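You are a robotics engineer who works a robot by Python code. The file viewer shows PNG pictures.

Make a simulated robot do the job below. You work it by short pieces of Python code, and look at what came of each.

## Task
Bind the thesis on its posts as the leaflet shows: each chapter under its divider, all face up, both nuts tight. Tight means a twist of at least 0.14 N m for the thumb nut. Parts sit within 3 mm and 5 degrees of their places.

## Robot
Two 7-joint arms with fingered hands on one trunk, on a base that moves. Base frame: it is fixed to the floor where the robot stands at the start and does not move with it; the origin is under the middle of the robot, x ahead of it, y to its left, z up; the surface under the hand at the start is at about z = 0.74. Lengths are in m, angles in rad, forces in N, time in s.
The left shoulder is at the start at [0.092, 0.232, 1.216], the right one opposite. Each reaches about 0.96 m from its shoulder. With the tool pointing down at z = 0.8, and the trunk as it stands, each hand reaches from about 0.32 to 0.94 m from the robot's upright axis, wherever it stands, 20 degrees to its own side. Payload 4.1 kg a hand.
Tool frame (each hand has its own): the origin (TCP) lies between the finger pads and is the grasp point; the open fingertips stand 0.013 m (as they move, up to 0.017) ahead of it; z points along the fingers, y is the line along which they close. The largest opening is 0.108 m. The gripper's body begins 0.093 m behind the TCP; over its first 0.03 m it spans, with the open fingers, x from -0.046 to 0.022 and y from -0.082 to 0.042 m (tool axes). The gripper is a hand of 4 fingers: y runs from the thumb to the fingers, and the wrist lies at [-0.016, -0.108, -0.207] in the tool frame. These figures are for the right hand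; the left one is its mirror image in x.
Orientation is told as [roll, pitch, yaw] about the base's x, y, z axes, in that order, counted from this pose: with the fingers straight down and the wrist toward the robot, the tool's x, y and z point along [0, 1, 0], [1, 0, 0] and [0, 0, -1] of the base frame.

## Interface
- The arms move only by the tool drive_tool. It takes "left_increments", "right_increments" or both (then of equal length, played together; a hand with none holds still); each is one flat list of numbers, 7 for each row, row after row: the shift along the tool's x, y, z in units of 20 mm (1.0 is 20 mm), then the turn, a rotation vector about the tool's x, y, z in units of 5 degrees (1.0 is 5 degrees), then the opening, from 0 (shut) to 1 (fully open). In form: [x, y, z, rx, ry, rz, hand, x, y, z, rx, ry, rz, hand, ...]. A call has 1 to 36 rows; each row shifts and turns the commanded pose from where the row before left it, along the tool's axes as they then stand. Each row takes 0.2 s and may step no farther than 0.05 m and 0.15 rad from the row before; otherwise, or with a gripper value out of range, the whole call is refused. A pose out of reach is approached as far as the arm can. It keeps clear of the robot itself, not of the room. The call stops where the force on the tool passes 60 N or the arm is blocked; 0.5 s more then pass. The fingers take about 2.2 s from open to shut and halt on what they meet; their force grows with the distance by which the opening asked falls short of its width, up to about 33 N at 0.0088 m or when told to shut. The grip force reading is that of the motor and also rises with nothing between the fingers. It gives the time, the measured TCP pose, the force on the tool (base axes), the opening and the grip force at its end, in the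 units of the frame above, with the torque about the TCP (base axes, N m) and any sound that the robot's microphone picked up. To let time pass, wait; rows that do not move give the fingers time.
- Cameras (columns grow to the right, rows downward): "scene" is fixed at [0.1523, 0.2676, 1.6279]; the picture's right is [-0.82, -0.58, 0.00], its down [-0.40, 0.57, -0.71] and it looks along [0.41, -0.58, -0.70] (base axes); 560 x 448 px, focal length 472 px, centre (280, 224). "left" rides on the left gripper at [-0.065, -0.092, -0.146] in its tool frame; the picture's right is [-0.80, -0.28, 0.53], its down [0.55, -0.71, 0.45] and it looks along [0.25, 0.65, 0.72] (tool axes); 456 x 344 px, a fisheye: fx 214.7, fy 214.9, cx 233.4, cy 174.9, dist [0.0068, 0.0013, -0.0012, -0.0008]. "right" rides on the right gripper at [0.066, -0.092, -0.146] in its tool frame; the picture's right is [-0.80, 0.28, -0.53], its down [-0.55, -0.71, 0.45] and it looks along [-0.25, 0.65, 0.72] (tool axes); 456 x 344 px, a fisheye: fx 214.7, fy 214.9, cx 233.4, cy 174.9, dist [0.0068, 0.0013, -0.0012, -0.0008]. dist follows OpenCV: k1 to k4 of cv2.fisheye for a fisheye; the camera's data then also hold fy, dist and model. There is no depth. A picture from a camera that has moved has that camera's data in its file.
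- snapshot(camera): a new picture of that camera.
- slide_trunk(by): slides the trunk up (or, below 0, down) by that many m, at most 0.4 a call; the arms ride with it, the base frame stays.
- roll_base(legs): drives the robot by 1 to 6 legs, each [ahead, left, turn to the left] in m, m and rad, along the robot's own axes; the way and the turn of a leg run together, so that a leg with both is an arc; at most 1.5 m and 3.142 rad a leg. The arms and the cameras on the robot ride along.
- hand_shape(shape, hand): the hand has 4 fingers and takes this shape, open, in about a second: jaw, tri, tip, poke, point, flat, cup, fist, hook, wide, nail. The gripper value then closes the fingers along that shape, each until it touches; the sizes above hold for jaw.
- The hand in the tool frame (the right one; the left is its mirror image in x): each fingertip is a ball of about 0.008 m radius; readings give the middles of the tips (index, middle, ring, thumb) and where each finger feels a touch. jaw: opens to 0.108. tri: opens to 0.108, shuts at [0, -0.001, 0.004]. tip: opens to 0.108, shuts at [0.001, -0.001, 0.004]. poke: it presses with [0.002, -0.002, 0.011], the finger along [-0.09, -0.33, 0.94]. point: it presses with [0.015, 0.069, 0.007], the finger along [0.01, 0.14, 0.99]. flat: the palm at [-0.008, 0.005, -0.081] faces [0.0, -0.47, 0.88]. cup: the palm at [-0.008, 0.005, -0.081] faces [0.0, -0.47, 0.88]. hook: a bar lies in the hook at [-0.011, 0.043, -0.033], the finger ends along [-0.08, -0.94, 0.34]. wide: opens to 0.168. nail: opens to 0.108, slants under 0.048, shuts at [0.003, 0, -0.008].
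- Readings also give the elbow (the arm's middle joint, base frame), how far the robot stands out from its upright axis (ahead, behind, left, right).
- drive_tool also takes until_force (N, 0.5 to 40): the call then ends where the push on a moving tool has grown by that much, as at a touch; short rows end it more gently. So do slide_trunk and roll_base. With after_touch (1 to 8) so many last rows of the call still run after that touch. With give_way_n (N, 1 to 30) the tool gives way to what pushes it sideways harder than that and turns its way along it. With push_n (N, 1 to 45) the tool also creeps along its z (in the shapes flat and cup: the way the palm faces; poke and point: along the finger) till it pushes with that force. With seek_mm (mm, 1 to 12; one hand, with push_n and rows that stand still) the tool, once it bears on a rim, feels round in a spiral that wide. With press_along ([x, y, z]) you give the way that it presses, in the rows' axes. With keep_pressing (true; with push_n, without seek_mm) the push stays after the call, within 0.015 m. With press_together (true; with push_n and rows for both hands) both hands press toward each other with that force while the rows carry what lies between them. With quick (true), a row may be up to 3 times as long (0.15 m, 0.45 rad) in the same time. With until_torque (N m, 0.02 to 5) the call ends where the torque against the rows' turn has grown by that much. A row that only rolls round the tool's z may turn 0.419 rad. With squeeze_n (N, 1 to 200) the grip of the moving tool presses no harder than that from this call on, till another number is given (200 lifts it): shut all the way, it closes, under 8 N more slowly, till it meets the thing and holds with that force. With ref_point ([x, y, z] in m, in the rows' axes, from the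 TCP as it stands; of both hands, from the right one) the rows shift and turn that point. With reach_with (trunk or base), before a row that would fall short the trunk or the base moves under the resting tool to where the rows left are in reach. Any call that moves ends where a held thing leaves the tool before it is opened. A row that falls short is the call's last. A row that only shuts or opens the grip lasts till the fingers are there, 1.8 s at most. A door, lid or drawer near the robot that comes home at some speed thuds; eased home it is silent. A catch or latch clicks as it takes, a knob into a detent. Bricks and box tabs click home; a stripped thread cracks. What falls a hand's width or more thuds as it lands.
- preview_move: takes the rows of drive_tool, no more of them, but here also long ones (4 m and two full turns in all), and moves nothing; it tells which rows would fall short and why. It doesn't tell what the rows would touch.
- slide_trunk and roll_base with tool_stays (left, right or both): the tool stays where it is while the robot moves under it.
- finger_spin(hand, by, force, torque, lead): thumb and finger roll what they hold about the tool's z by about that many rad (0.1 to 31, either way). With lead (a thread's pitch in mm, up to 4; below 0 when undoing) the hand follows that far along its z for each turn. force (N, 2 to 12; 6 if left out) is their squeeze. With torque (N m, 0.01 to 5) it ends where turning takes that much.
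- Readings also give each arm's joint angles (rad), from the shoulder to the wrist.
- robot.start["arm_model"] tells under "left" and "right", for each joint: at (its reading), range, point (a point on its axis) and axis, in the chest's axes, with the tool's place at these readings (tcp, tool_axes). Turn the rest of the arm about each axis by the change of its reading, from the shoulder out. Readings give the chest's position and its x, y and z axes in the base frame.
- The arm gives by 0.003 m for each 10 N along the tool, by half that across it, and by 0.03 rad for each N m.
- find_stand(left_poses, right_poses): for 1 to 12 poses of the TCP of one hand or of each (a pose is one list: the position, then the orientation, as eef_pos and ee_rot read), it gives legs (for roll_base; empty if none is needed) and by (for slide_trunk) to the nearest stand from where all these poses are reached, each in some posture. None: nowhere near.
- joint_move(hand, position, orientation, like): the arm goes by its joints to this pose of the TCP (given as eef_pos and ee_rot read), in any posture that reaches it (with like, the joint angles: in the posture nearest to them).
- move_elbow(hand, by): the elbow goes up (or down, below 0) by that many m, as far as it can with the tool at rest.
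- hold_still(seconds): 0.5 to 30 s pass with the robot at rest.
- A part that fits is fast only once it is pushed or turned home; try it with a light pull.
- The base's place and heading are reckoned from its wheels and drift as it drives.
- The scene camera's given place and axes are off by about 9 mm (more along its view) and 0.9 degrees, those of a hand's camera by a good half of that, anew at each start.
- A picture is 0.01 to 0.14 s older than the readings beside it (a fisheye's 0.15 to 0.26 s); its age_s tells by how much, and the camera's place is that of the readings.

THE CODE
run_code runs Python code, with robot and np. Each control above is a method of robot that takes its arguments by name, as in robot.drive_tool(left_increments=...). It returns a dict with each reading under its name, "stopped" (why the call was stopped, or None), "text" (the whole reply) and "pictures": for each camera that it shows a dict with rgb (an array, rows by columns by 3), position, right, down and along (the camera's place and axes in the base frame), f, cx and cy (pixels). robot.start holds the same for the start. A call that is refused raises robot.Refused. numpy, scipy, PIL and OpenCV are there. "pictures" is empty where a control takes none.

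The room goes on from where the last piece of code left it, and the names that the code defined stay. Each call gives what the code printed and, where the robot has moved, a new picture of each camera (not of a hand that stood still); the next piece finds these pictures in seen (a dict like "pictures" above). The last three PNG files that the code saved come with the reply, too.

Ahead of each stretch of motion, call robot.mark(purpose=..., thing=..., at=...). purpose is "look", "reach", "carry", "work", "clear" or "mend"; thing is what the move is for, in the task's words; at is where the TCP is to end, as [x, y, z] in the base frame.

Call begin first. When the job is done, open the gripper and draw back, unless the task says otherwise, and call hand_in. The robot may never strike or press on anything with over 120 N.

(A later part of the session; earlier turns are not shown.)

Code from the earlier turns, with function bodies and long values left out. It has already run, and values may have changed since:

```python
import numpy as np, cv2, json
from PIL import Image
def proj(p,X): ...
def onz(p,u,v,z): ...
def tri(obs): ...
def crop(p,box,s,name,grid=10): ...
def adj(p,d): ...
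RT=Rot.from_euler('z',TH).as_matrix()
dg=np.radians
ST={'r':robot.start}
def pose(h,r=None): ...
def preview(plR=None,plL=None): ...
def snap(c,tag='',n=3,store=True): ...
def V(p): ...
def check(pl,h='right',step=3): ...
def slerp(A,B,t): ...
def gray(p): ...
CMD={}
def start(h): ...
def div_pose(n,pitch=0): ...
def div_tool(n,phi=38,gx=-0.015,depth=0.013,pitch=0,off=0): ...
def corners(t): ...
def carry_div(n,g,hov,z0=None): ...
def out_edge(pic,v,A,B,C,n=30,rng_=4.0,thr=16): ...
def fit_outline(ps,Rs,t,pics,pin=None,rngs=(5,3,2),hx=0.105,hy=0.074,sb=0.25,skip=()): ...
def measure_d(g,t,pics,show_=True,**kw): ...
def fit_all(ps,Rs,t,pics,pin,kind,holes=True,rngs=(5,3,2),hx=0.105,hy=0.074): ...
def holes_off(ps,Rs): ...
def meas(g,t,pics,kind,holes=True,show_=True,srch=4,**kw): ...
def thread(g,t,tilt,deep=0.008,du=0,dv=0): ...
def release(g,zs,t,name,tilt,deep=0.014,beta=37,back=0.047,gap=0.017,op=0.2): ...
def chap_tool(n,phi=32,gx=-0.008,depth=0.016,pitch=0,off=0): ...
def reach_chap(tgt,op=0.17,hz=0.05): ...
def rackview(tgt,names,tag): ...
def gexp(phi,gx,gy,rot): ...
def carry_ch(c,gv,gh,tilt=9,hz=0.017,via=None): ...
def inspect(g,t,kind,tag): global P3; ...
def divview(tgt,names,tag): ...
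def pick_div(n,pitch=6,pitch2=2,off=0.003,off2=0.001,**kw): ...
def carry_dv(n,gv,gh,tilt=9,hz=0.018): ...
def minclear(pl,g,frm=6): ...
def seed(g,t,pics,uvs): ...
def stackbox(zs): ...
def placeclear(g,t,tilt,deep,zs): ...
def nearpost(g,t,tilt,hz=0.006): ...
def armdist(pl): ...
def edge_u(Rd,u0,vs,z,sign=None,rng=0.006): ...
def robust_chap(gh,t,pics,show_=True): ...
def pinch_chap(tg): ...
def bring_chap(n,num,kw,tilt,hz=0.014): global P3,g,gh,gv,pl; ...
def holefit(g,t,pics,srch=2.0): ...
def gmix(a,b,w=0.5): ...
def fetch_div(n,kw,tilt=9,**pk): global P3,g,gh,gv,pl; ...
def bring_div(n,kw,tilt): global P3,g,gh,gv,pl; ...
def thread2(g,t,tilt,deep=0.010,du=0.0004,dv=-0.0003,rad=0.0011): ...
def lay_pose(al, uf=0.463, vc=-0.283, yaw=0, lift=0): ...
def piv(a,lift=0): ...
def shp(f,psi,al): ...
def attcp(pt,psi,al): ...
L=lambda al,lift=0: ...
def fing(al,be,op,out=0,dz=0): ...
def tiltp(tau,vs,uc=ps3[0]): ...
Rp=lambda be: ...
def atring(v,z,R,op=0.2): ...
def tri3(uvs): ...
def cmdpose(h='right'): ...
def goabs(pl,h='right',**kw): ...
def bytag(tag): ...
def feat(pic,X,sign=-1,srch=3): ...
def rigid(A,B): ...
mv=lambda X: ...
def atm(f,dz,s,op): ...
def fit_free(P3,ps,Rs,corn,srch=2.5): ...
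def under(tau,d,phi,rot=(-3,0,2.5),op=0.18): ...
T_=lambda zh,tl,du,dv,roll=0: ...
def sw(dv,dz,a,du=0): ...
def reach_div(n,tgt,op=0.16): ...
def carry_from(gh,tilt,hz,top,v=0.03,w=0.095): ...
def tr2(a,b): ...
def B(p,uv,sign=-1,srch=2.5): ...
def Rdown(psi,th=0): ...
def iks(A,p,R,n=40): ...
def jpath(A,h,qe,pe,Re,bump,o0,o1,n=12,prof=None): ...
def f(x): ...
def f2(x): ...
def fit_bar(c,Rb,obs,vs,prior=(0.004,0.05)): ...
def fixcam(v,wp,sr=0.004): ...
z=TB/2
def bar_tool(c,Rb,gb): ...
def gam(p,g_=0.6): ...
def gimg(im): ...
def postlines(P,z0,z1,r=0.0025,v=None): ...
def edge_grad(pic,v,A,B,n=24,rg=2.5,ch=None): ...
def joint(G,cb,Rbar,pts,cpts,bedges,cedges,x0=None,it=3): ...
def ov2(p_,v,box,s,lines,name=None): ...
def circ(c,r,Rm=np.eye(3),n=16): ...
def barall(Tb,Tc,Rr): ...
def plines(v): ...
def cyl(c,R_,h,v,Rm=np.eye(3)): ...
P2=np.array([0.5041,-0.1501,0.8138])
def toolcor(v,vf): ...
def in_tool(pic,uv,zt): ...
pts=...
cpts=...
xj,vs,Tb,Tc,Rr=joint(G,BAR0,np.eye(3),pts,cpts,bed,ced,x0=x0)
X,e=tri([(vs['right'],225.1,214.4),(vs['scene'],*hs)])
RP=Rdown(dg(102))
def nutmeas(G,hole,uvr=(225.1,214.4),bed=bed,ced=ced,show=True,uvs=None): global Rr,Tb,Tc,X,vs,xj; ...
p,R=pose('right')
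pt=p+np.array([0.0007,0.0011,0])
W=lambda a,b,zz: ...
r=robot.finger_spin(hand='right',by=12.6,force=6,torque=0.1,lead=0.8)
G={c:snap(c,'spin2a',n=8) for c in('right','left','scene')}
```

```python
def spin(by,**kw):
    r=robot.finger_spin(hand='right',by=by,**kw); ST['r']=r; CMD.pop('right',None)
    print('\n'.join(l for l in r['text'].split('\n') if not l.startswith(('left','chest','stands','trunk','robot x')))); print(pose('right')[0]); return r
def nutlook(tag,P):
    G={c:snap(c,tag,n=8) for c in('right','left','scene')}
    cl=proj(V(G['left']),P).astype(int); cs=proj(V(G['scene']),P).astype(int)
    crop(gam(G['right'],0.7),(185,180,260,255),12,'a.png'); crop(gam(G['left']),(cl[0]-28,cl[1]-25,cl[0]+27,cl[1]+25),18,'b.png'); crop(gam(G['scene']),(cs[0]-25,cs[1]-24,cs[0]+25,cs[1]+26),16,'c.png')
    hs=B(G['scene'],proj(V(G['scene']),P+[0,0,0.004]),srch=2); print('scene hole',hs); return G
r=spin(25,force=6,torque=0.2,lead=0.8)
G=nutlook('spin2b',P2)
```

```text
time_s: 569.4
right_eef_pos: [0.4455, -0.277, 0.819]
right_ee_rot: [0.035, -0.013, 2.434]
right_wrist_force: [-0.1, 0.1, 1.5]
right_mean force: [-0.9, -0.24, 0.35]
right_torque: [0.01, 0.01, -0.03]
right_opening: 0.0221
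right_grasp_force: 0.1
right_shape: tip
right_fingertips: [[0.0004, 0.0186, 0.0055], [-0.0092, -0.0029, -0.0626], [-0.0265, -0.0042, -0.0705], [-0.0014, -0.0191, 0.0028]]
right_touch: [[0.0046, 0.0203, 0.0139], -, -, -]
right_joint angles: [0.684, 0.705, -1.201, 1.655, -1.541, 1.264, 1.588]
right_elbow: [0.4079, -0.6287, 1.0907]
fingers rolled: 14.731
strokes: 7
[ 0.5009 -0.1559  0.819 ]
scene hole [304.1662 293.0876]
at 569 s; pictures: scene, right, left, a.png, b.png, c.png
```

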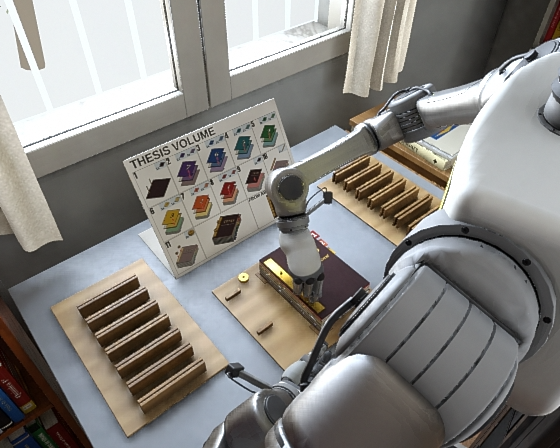

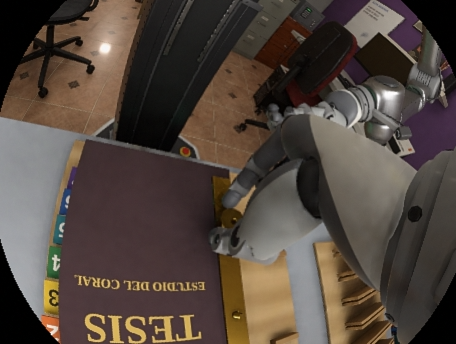

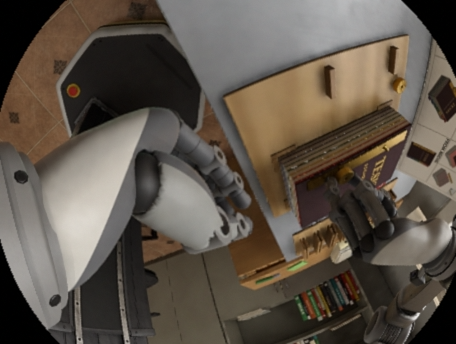

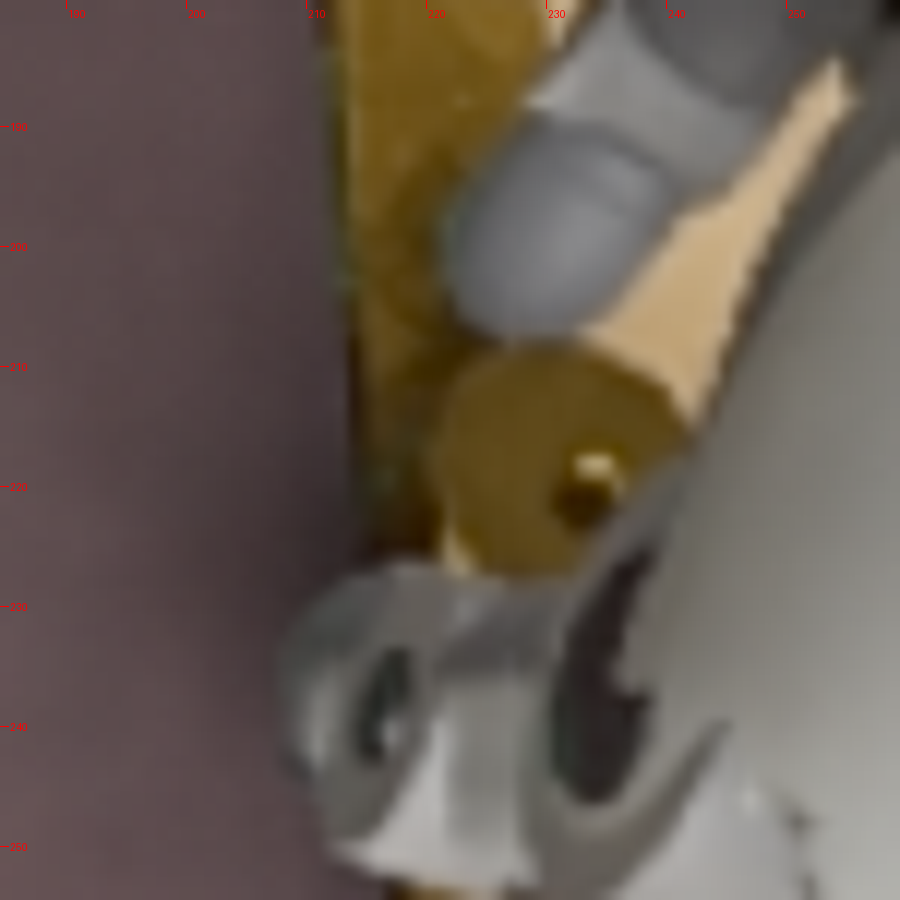

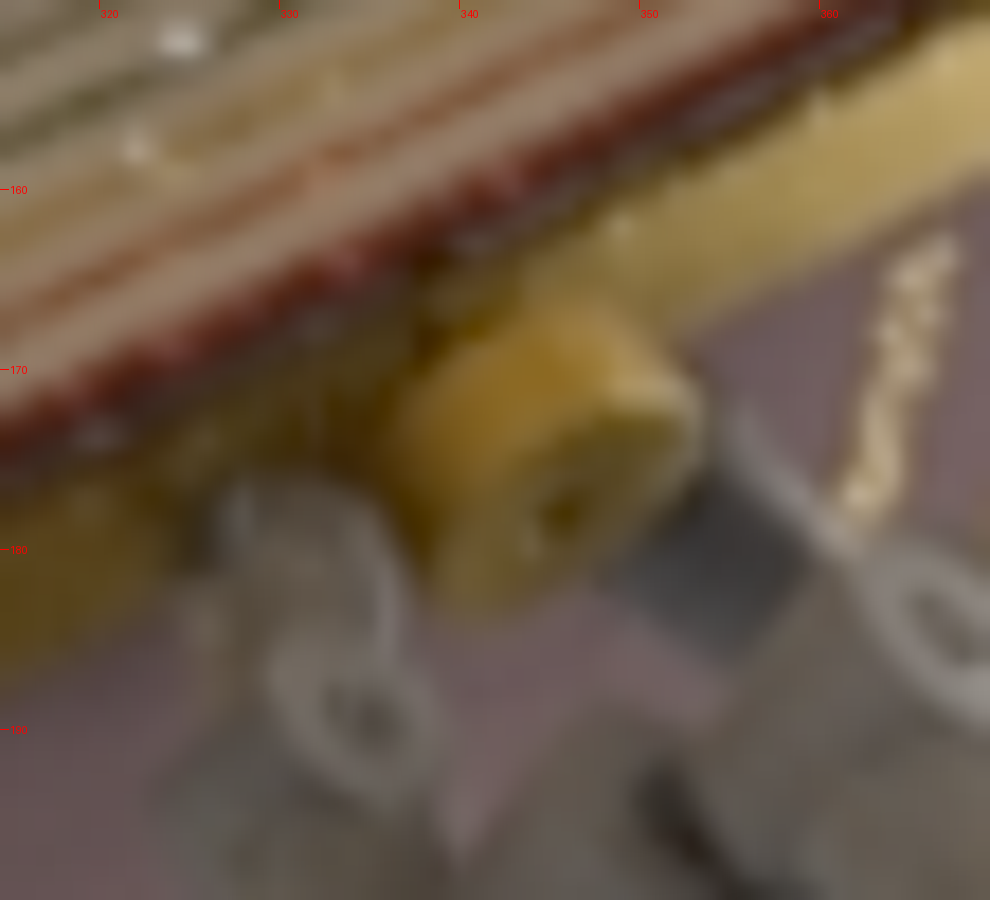

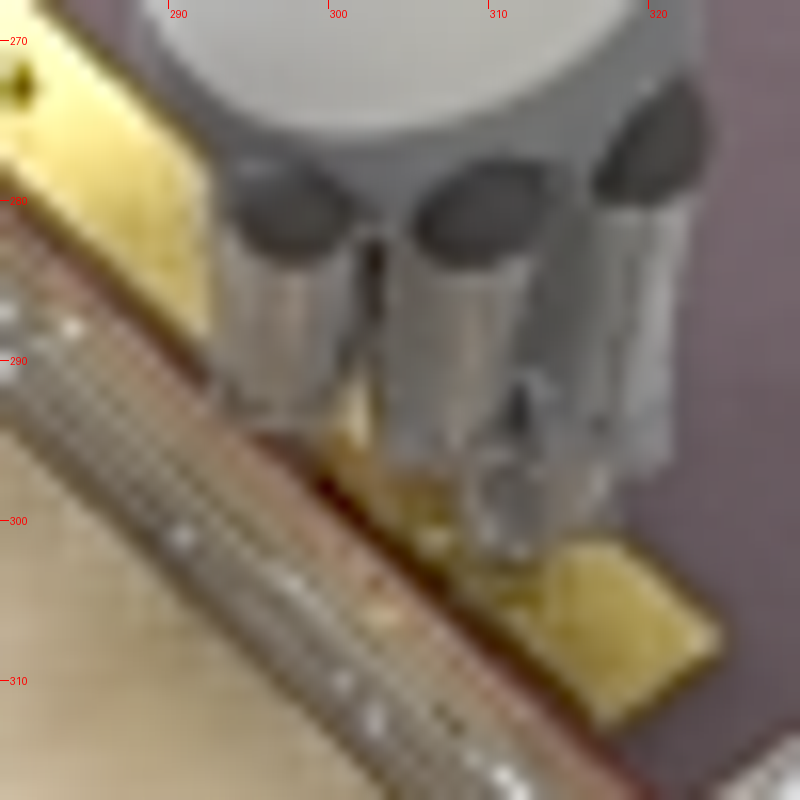

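```python
print(r['stopped']); print(r['text']); print({k:r[k] for k in r if k not in('text','pictures') and not k.startswith(('left','right'))})
vl=V(G['left']); print(B(G['left'],(345.6,177.9),srch=1.5))
for hz_ in (0.812,0.814,0.816,0.818): print(hz_,onz(vl,345.6,177.9,hz_),onz(V(G['right']),233.3,220.7,hz_))
ims=[]
for tg_ in ('relbar','onn2','spin2a','spin2b'):
    p_=bytag(tg_)['left']; ims.append(crop(gam(p_),(290,140,370,200),9,None))
M=Image.new('RGB',(1440,1080))
for i,im in enumerate(ims): M.paste(im,((i%2)*720,(i//2)*540))
M.save('a.png')
def shiftest(a,b,box):
    x0,y0,x1,y1=box; A=gray(a)[y0:y1,x0:x1].astype(np.float32); B_=gray(b)[y0:y1,x0:x1].astype(np.float32)
    Wm=np.eye(2,3,dtype=np.float32); cc,Wm=cv2.findTransformECC(A,B_,Wm,cv2.MOTION_TRANSLATION,(3,100,1e-5),None,3); return np.round(Wm[:,2],2),round(cc,3)
for tg_ in ('onn2','spin2a','spin2b'):
    print(tg_,[shiftest(bytag('relbar')['left'],bytag(tg_)['left'],bx) for bx in((315,58,345,104),(380,40,410,100),(215,80,250,115))],[shiftest(bytag('relbar')['scene'],bytag(tg_)['scene'],bx) for bx in((207,268,252,305),(252,318,278,340))])
```

```text
None
time_s: 569.4
left_eef_pos: [0.3436, -0.1606, 0.8451]
left_ee_rot: [1.84, 1.567, -2.882]
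left_wrist_force: [-0.4, 0.5, 0.5]
left_mean force: [0.05, -0.03, 0.01]
left_torque: [0.01, 0.02, -0.03]
left_opening: 0.0063
left_grasp_force: 0.1
left_shape: jaw
left_fingertips: [[-0.0082, 0.0108, 0.0043], [0.0107, 0.0096, 0.0041], [0.0271, 0.011, -0.0008], [-0.0013, -0.0109, 0.003]]
left_joint angles: [0.305, 0.983, -1.388, 1.969, -1.681, 0.281, -1.105]
left_elbow: [0.2654, 0.3423, 1.0907]
right_eef_pos: [0.4455, -0.277, 0.819]
right_ee_rot: [0.035, -0.013, 2.434]
right_wrist_force: [-0.1, 0.1, 1.5]
right_mean force: [-0.9, -0.24, 0.35]
right_torque: [0.01, 0.01, -0.03]
right_opening: 0.0221
right_grasp_force: 0.1
right_shape: tip
right_fingertips: [[0.0004, 0.0186, 0.0055], [-0.0092, -0.0029, -0.0626], [-0.0265, -0.0042, -0.0705], [-0.0014, -0.0191, 0.0028]]
right_touch: [[0.0046, 0.0203, 0.0139], -, -, -]
right_joint angles: [0.684, 0.705, -1.201, 1.655, -1.541, 1.264, 1.588]
right_elbow: [0.4079, -0.6287, 1.0907]
trunk travel left (down, up): [-0.819, 0.121]
robot x, y, heading: [0.0872, -0.1897, -0.009]
stands out: [0.558, 0.289, 0.606, 0.511]
chest position: [0.0909, -0.1904, 1.3114]
chest axes: [[1.0, -0.0013, -0.0028], [0.0013, 1.0, -0.0004], [0.0028, 0.0004, 1.0]]
fingers rolled: 14.731
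strokes: 7
{'stopped': None, 'time_s': 569.4, 'trunk travel left (down, up)': [-0.819, 0.121], 'robot x, y, heading': [0.0872, -0.1897, -0.009], 'stands out': [0.558, 0.289, 0.606, 0.511], 'chest position': [0.0909, -0.1904, 1.3114], 'chest axes': [[1.0, -0.0013, -0.0028], [0.0013, 1.0, -0.0004], [0.0028, 0.0004, 1.0]], 'fingers rolled': 14.731, 'strokes': 7}
[345.8439 178.116 ]
0.812 [ 0.5105 -0.1622  0.812 ] [ 0.5033 -0.1467  0.812 ]
0.814 [ 0.5086 -0.1582  0.814 ] [ 0.5041 -0.148   0.814 ]
0.816 [ 0.5067 -0.1541  0.816 ] [ 0.5048 -0.1493  0.816 ]
0.818 [ 0.5048 -0.1501  0.818 ] [ 0.5055 -0.1506  0.818 ]
onn2 [(array([ 0.1 , -0.33], dtype=float32), 0.977), (array([ 0.03, -0.18], dtype=float32), 0.992), (array([-0.12, -0.24], dtype=float32), 0.975)] [(array([-0.02, -0.01], dtype=float32), 0.998), (array([-0.1 ,  0.06], dtype=float32), 0.984)]
spin2a [(array([ 0.18, -0.49], dtype=float32), 0.957), (array([ 0.05, -0.24], dtype=float32), 0.989), (array([-0.02, -0.42], dtype=float32), 0.92)] [(array([-0.04, -0.01], dtype=float32), 0.993), (array([-0.18,  0.02], dtype=float32), 0.974)]
spin2b [(array([ 0.23, -0.45], dtype=float32), 0.96), (array([ 0.16, -0.23], dtype=float32), 0.981), (array([ 0.11, -0.53], dtype=float32), 0.991)] [(array([-0.16, -0.04], dtype=float32), 0.987), (array([-0.1 , -0.04], dtype=float32), 0.992)]
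at 569 s; pictures: a.png
```

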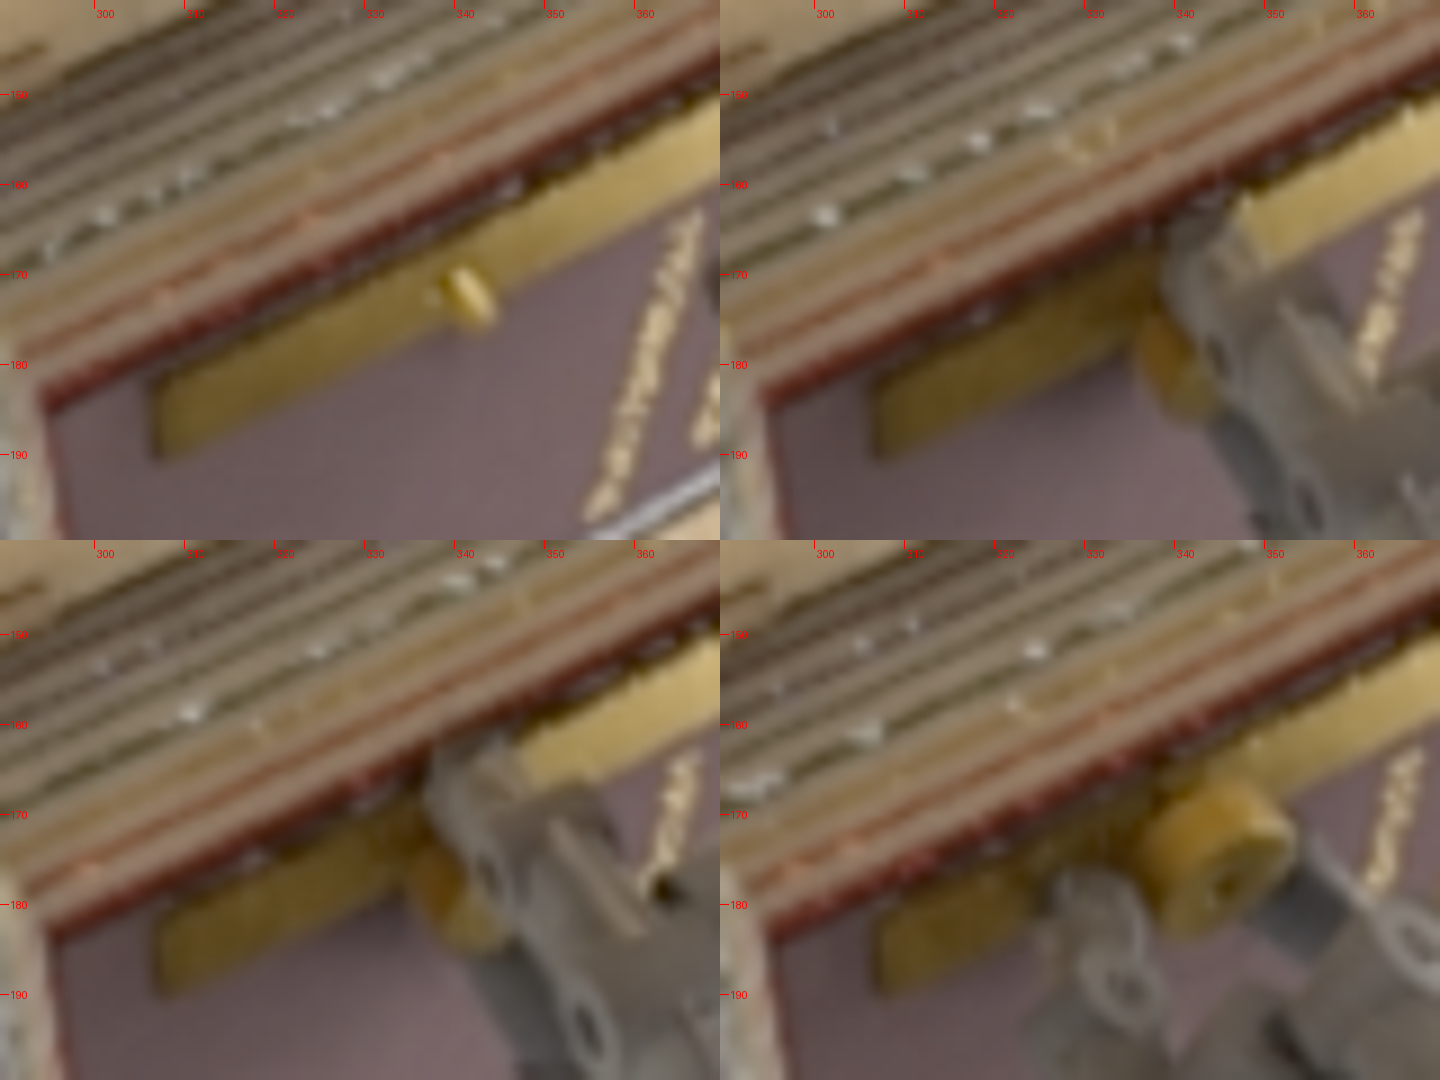

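```python
EO=np.array([0.0024,-0.0015,0])
def npose(c0,psi,zt):
    R=Rdown(dg(psi)); p=np.array([c0[0],c0[1],0])-R@EO; p[2]=zt+np.interp(psi,[100,154,175],[0.0016,0.001,0.0002]); return p,R
C2=np.array([0.5061,-0.1534]); ZT=0.8182
for ps_ in (100,154,172): print(npose(C2,ps_,ZT)[0])
OP=0.32
def psi_now(): R=pose('right')[1]; return np.degrees(np.arctan2(R[1,1],R[0,1]))%360
def arc(c0,a,b,zt,op,step):
    n=max(1,int(np.ceil(abs(b-a)/step))); return [(*npose(c0,s,zt),op) for s in np.linspace(a,b,n+1)[1:]]
ps0=psi_now(); p,R=pose('right'); a=npose(C2,ps0,ZT+0.001)
plb=[(p*0.5+a[0]*0.5+[0,0,0.0005],slerp(R,a[1],0.5),OP),(*a,OP)]+arc(C2,ps0,205,ZT+0.0007,OP,8.4)
plf=arc(C2,205,75,ZT,0,8.4)
check(plb+plf,step=4); rr=preview(plb+plf)
```

```text
[ 0.5082 -0.1515  0.8198]
[ 0.5058 -0.1506  0.8192]
[ 0.5049 -0.1508  0.8185]
0 [ 0.5033 -0.1532  0.8201] [ 0.69  0.71 -1.21  1.65 -1.54  1.25  1.57] 0.0 [(0.037, 'pipI', 'stack'), (0.039, 'pipI', 'posts')]
4 [ 0.5048 -0.1509  0.8191] [ 0.81  0.64 -1.32  1.57 -1.5   1.38  1.29] 0.0 [(0.035, 'pipM', 'lhand'), (0.036, 'pipI', 'stack')]
8 [ 0.5037 -0.1519  0.8191] [ 0.95  0.53 -1.48  1.52 -1.52  1.54  0.96] 0.0 [(0.029, 'pipR', 'lhand'), (0.033, 'knR', 'lhand')]
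12 [ 0.5049 -0.1508  0.8185] [ 0.85  0.66 -1.4   1.58 -1.44  1.29  1.32] 0.0 [(0.035, 'pipI', 'stack'), (0.036, 'pipM', 'lhand')]
16 [ 0.5065 -0.1506  0.8194] [ 0.74  0.79 -1.33  1.71 -1.49  0.98  1.76] 0.0 [(0.036, 'pipI', 'posts'), (0.036, 'pipI', 'stack')]
20 [ 0.5079 -0.1512  0.8197] [ 0.64  0.89 -1.27  1.87 -1.8   0.71  2.42] 0.0 [(0.036, 'pipI', 'posts'), (0.04, 'pipI', 'stack')]
24 [ 0.5088 -0.1526  0.8198] [ 0.19  0.74 -0.75  2.06 -2.38  0.99  2.98] 0.0 [(0.035, 'pipR', 'posts'), (0.037, 'pipI', 'posts')]
every row is in reach
right fingertips at the last pose, as now bent (base frame): [[0.463, -0.261, 0.815], [0.461, -0.284, 0.883], [0.477, -0.294, 0.89], [0.446, -0.295, 0.817]]
at 569 s; pictures: scene
```

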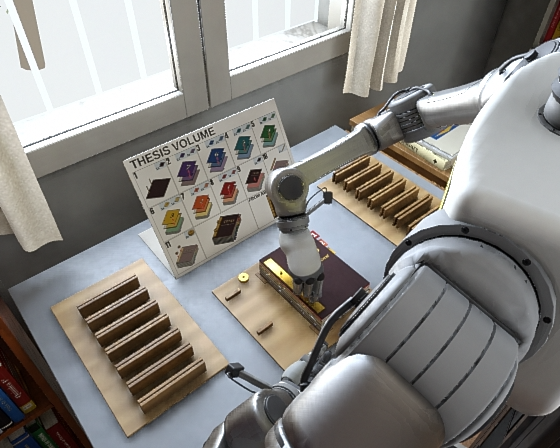

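```python
robot.mark(purpose='mend',thing='near thumb nut',at=list(RT@npose(C2,210,ZT)[0]))
plb=[(p*0.5+a[0]*0.5+[0,0,0.0005],slerp(R,a[1],0.5),OP),(*a,OP)]+arc(C2,ps0,210,ZT+0.0005,OP,8.4)
r=goabs(plb,until_force=5)
def nutpix(tag=''):
    Rp=snap('right',tag,n=4); crop(gam(Rp,0.7),(190,180,260,250),12,'a.png'); uv=B(Rp,(225.5,215),srch=5); print('nut hole px',uv,'in tool at z=0.001',in_tool(Rp,uv,0.001)); return Rp
Rp=nutpix('back1')
```

```text
t 572.4 stopped None heard None
right [ 0.504  -0.1519  0.8182] err mm [ 0.4  0.2 -0.7] deg [ 0.14  0.21 -0.2 ] F [-0.1, -0.6, -0.2] T [-0.05, 0.01, 0.02] open 0.0355 0.2 q [0.911, 0.51, -1.417, 1.529, -1.592, 1.628, 0.923] touch None
nut hole px [226.0403 218.3919] in tool at z=0.001 [-0.0026 -0.0019  0.001 ]
at 572 s; pictures: scene, right, left, a.png
```

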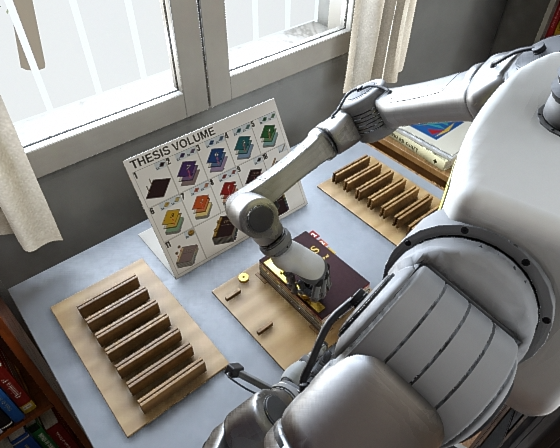

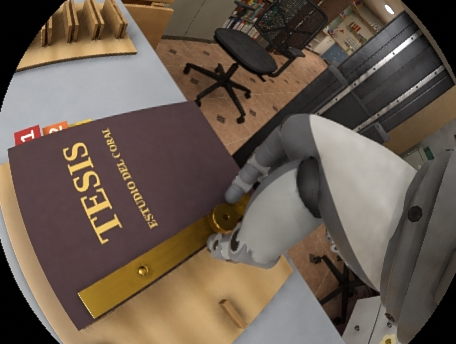

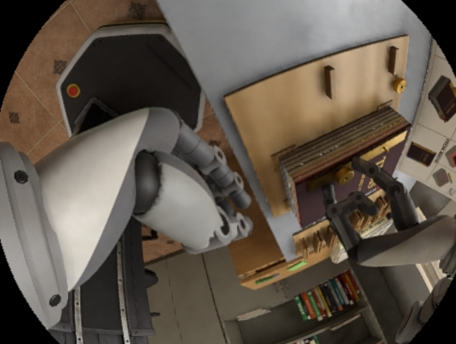

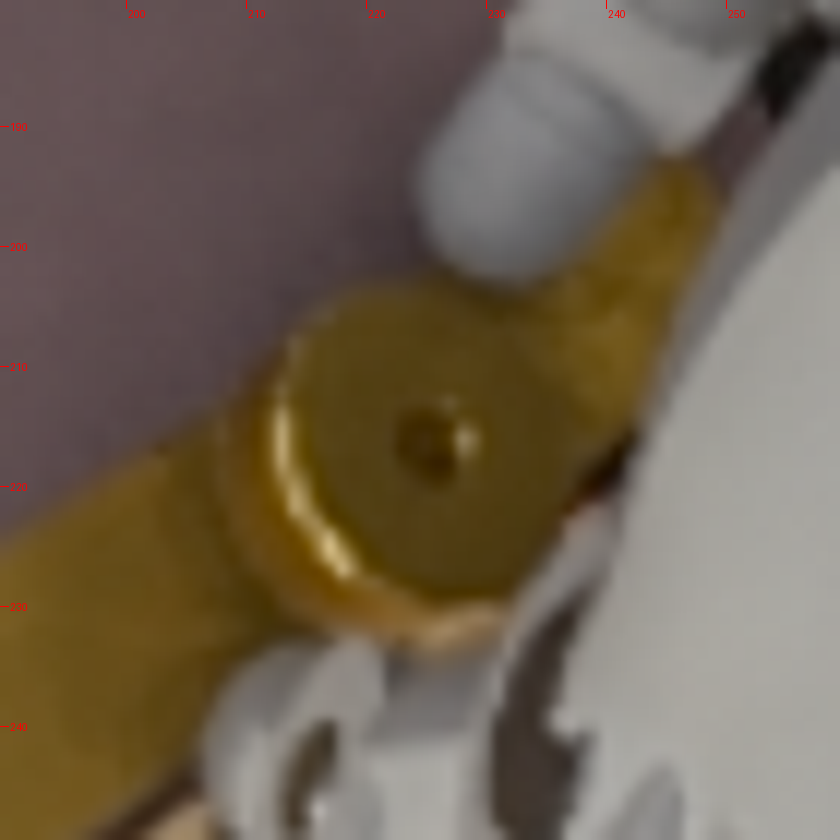

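```python
def npose(c0,psi,zt):
    R=Rdown(dg(psi)); p=np.array([c0[0],c0[1],0])-R@EO+R@np.array([-0.0012,-0.0009,0])*np.interp(psi,[165,210],[0,1]); p[2]=zt+np.interp(psi,[100,154,175],[0.0016,0.001,0.0002]); return p,R
robot.mark(purpose='work',thing='near thumb nut',at=list(RT@npose(C2,90,ZT)[0]))
def fwd(c0,zt,a=210,b=90,sq=8,tq=0.12,step=8.4):
    r=goabs([(*npose(c0,a,zt),0)],squeeze_n=sq)
    if r['stopped']: return r
    r=goabs(arc(c0,a,b,zt,0,step),until_torque=tq); print('psi',round(psi_now(),1)); return r
r=fwd(C2,ZT)
Rp=nutpix('fwd1'); Lp=snap('left','fwd1',n=6); crop(gam(Lp),(315,150,370,200),18,'b.png')
```

```text
t 573.1 stopped None heard None
right [ 0.5033 -0.1504  0.8189] err mm [-0.5  0.2  0.5] deg [ 0.04  0.16 -0.2 ] F [1.3, -0.1, 0.6] T [0.0, 0.0, 0.0] open 0.0292 0.1 q [0.911, 0.506, -1.417, 1.527, -1.59, 1.628, 0.925] touch [[0.0001, 0.0221, 0.0131], None, None, [0.0003, -0.0127, 0.0032]]
t 574.2 stopped stopped in row 4 (right hand): the torque grew by the amount asked; the commanded pose is now the measured one heard None
right [ 0.5021 -0.1481  0.8189] err mm [-6.4  3.8 -0.9] deg [  0.45   0.49 106.33] F [-0.5, 2.0, -0.2] T [0.01, 0.01, -0.02] open 0.0206 2.1 q [0.864, 0.546, -1.363, 1.534, -1.55, 1.557, 1.072] touch [[0.0028, 0.0095, 0.0055], None, None, [0.002, -0.0172, 0.0051]]
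psi 196.3
nut hole px [221.8409 216.4629] in tool at z=0.001 [ 0.0025 -0.0033  0.001 ]
at 574 s; pictures: scene, right, left, a.png, b.png
```

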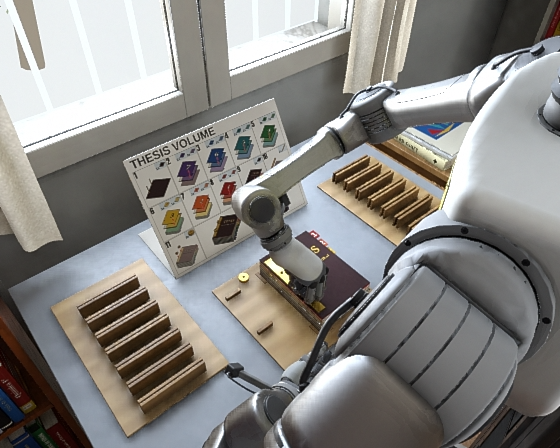

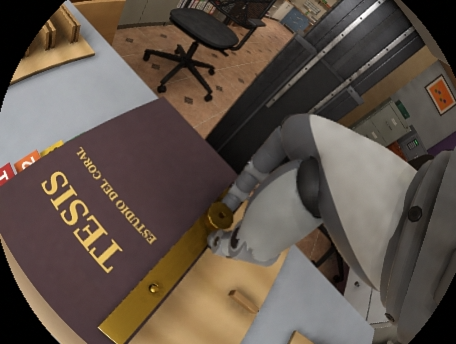

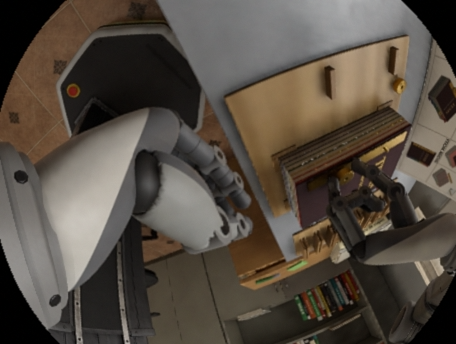

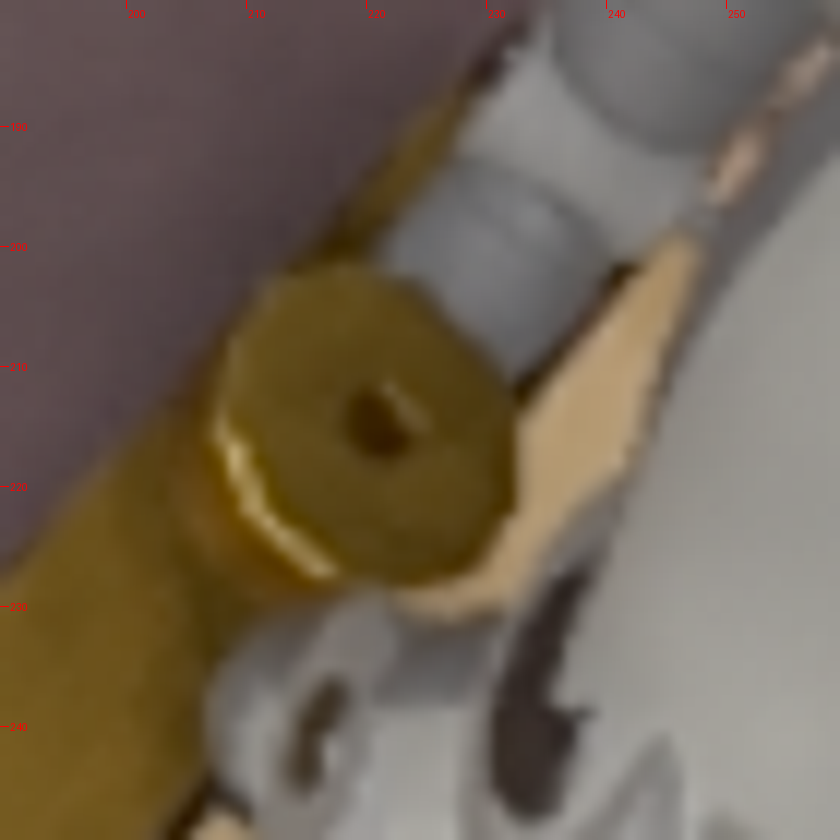

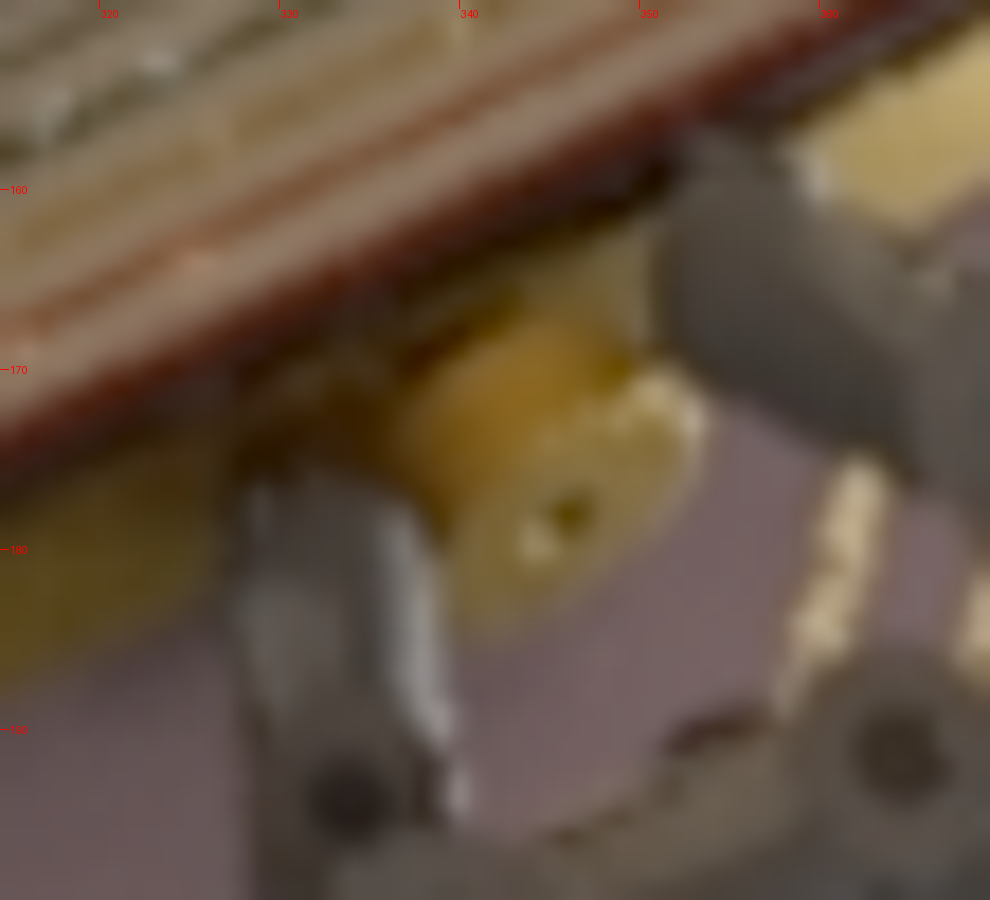

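```python
def npose(c0,psi,zt):
    R=Rdown(dg(psi)); p=np.array([c0[0],c0[1],0])-R@EO+R@np.array([-0.0012,-0.0009,0])*np.interp(psi,[165,210],[0,1]); p[2]=zt; return p,R
ZT=0.8205
ps0=psi_now(); a=npose(C2,ps0,ZT)
r=goabs([(*a,0.24),(*a,0),(*a,0),(*a,0)],squeeze_n=8)
print(r['right_grasp_force'])
if r['right_grasp_force']>6:
    r=goabs(arc(C2,ps0,90,ZT,0,5.5),until_torque=0.12); print('psi',round(psi_now(),1))
Rp=nutpix('fwd2'); Lp=snap('left','fwd2',n=6); crop(gam(Lp),(315,150,370,200),18,'b.png')
```

```text
t 575.7 stopped None heard None
right [ 0.5037 -0.1506  0.8207] err mm [-0.6 -0.1  0.2] deg [-0.06 -0.02 -0.17] F [-2.0, 3.5, 0.3] T [0.04, 0.01, -0.01] open 0.0166 7.9 q [0.866, 0.553, -1.365, 1.545, -1.557, 1.553, 1.079] touch [[0.0021, 0.0096, 0.005], None, None, [0.0015, -0.0137, 0.0028]]
7.9
t 578.6 stopped stopped in row 6 (right hand): the torque grew by the amount asked; the commanded pose is now the measured one heard None
right [ 0.5035 -0.1517  0.8201] err mm [-5.   0.2 -0.4] deg [-0.09  0.01 76.87] F [-0.3, 0.6, 0.7] T [0.0, 0.02, 0.15] open 0.017 8.1 q [0.747, 0.665, -1.253, 1.62, -1.532, 1.342, 1.422] touch [[0.0, 0.0084, 0.0038], None, None, [0.0001, -0.0137, 0.0035]]
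psi 166.9
nut hole px [226.2866 218.51  ] in tool at z=0.001 [-0.0014 -0.0019  0.001 ]
at 579 s; pictures: scene, right, left, a.png, b.png
```

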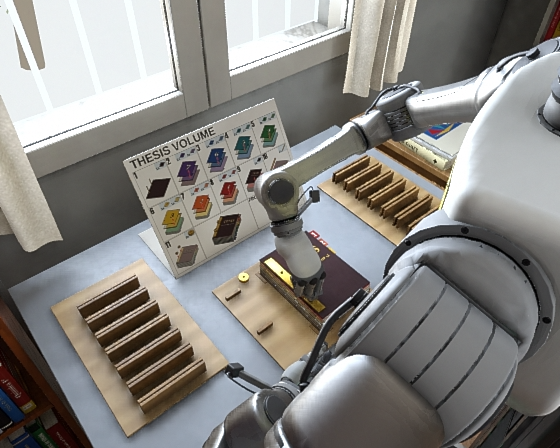

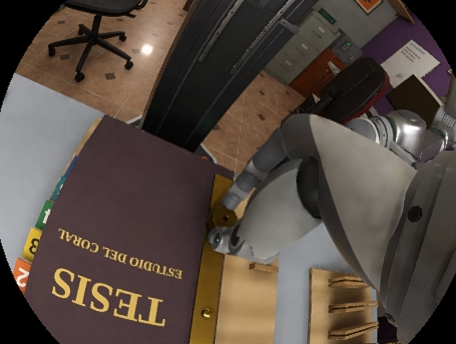

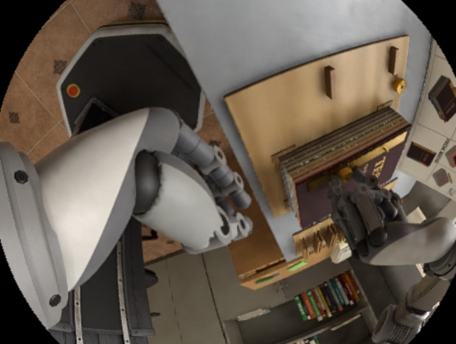

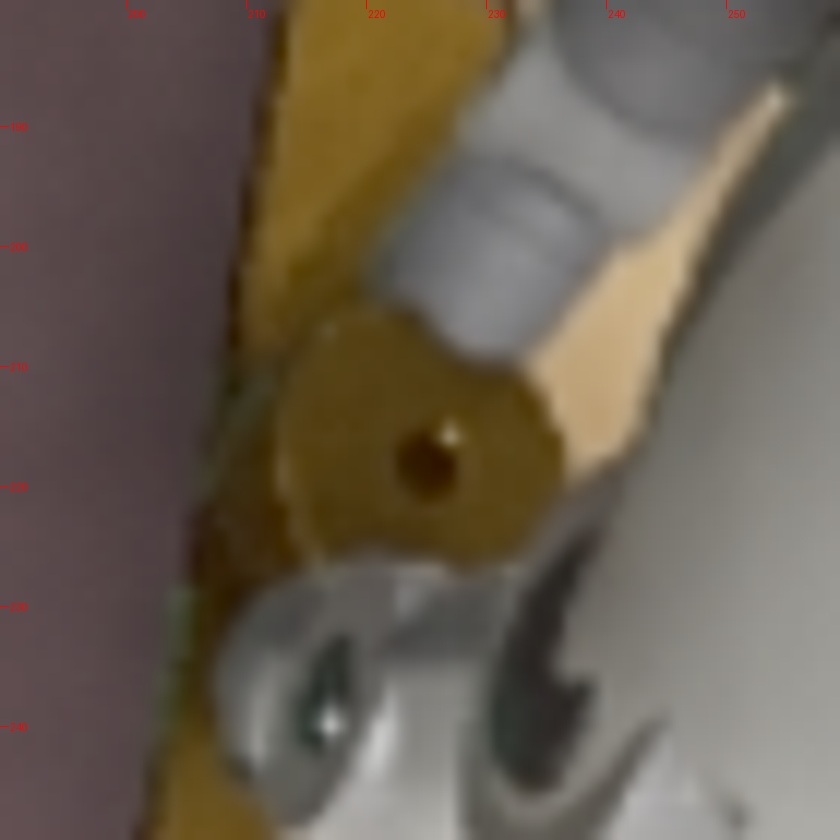

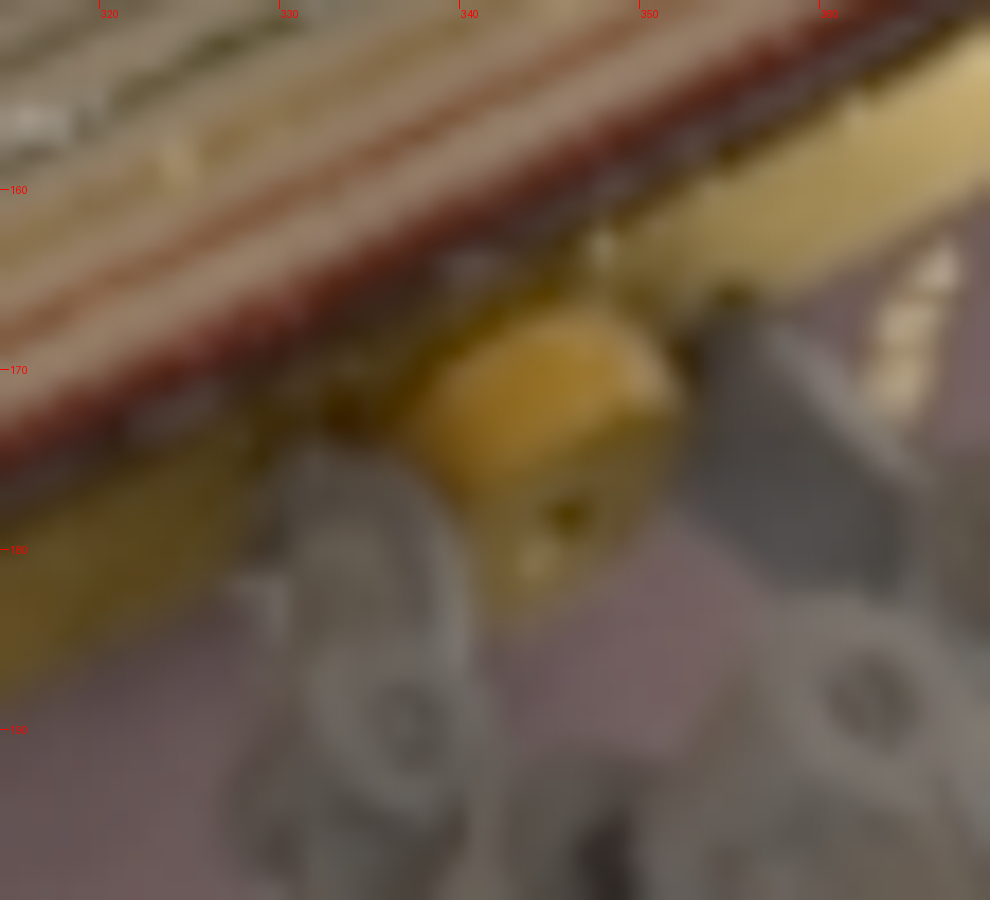

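```python
print(in_tool(Rp,(225.1,218.3),0.002))
ps0=psi_now(); C2=C2+[0.0003,0.0003]
pl=[(*npose(C2,ps0,ZT),0.29)]+arc(C2,ps0,130,ZT,0.29,8.4)+[(*npose(C2,126,0.8178),0.28)]
r=goabs(pl,until_force=4)
Rp=nutpix('reg2')
```

```text
[-0.0008 -0.0017  0.002 ]
t 580.5 stopped None heard None
right [ 0.5081 -0.1515  0.8188] err mm [ 0.6 -1.   1. ] deg [-0.15  0.11  0.19] F [-0.4, 1.5, 0.0] T [-0.01, -0.01, -0.01] open 0.0316 0.2 q [0.574, 0.798, -1.126, 1.78, -1.674, 0.988, 2.0] touch None
nut hole px [224.6069 215.0059] in tool at z=0.001 [0.0006 0.0015 0.001 ]
at 580 s; pictures: scene, right, left, a.png
```

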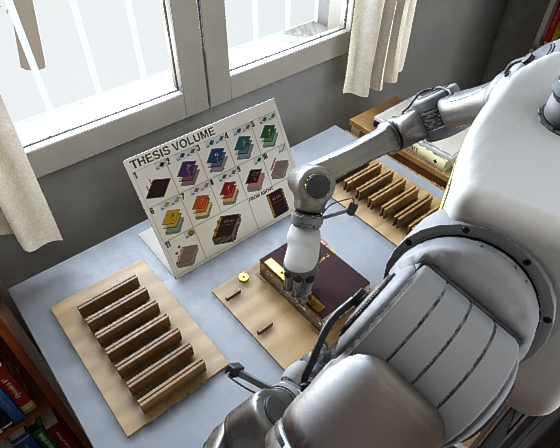

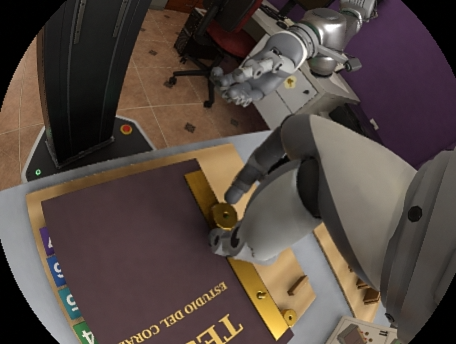

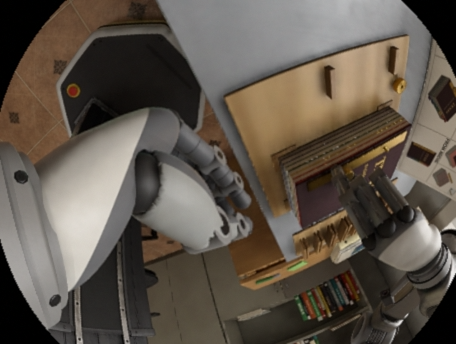

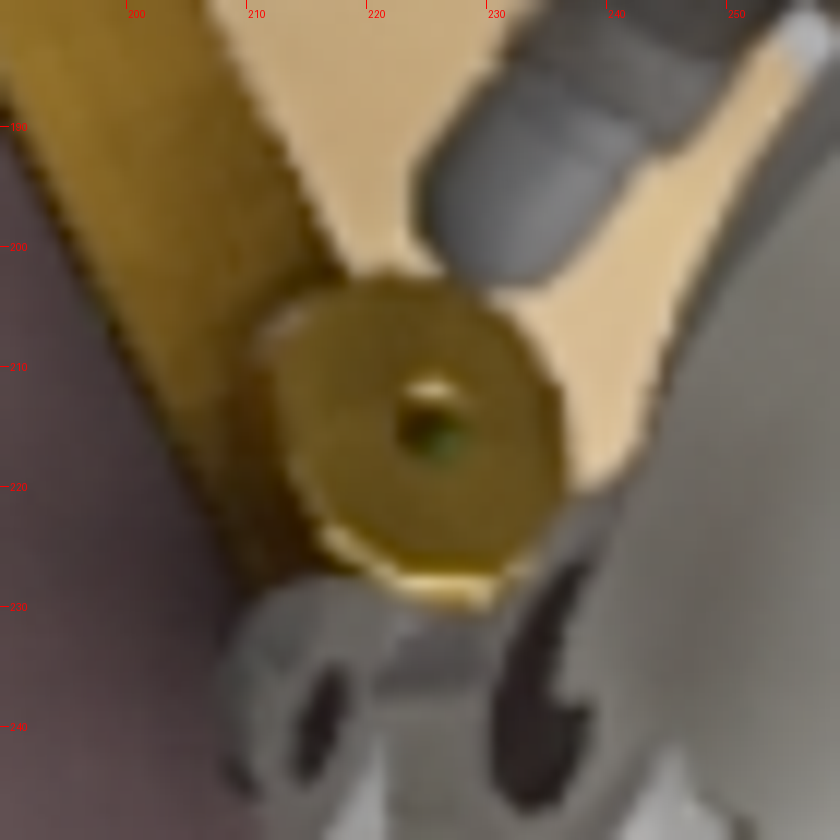

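```python
a=npose(C2,126,0.8178)
r=goabs([(*a,0)]*3,squeeze_n=15); T0=r['right_torque']
if r['right_grasp_force']>12:
    r=goabs(arc(C2,126,88,0.8178,0,2.5),until_torque=0.2); print('psi',round(psi_now(),1),T0)
    print(r['text'][:400])
Rp=nutpix('tight2')
```

```text
t 582.5 stopped None heard None
right [ 0.5064 -0.1509  0.8171] err mm [-1.1 -0.4 -0.7] deg [-0.11  0.06  0.31] F [0.7, -1.1, 0.4] T [-0.03, -0.03, 0.04] open 0.0182 15.2 q [0.572, 0.796, -1.127, 1.78, -1.674, 0.988, 1.997] touch [[-0.0001, 0.0106, 0.0049], None, None, [0.0005, -0.0116, 0.0028]]
t 587.8 stopped None heard None
right [ 0.5128 -0.152   0.8166] err mm [ 3.9 -0.3 -1.2] deg [ 0.1  -0.35  0.09] F [7.5, -1.7, 0.4] T [0.02, -0.01, 0.21] open 0.019 14.9 q [0.358, 0.827, -0.929, 1.988, -2.178, 0.867, 2.798] touch [[0.0016, 0.0109, 0.0029], None, None, [0.0031, -0.0103, 0.0032]]
psi 88.1 [-0.03, -0.03, 0.04]
time_s: 587.8
left_eef_pos: [0.3429, -0.1599, 0.8447]
left_ee_rot: [1.738, 1.568, -2.981]
left_wrist_force: [-0.6, 0.4, -0.2]
left_torque: [0.01, 0.0, 0.05]
left_opening: 0.0063
left_grasp_force: 0.1
left_shape: jaw
left_fingertips: [[-0.0082, 0.0108, 0.0043], [0.0107, 0.0096, 0.0041], [0.0271, 0.011, -0.0008], [-0.0013, -0.0109, 0.003]]
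left_joint angles: [0.305, 0.983, -1.388, 1.969, -1.681, 0.2
nut hole px [222.4254 211.9766] in tool at z=0.001 [0.0032 0.0007 0.001 ]
at 588 s; pictures: scene, right, left, a.png
```

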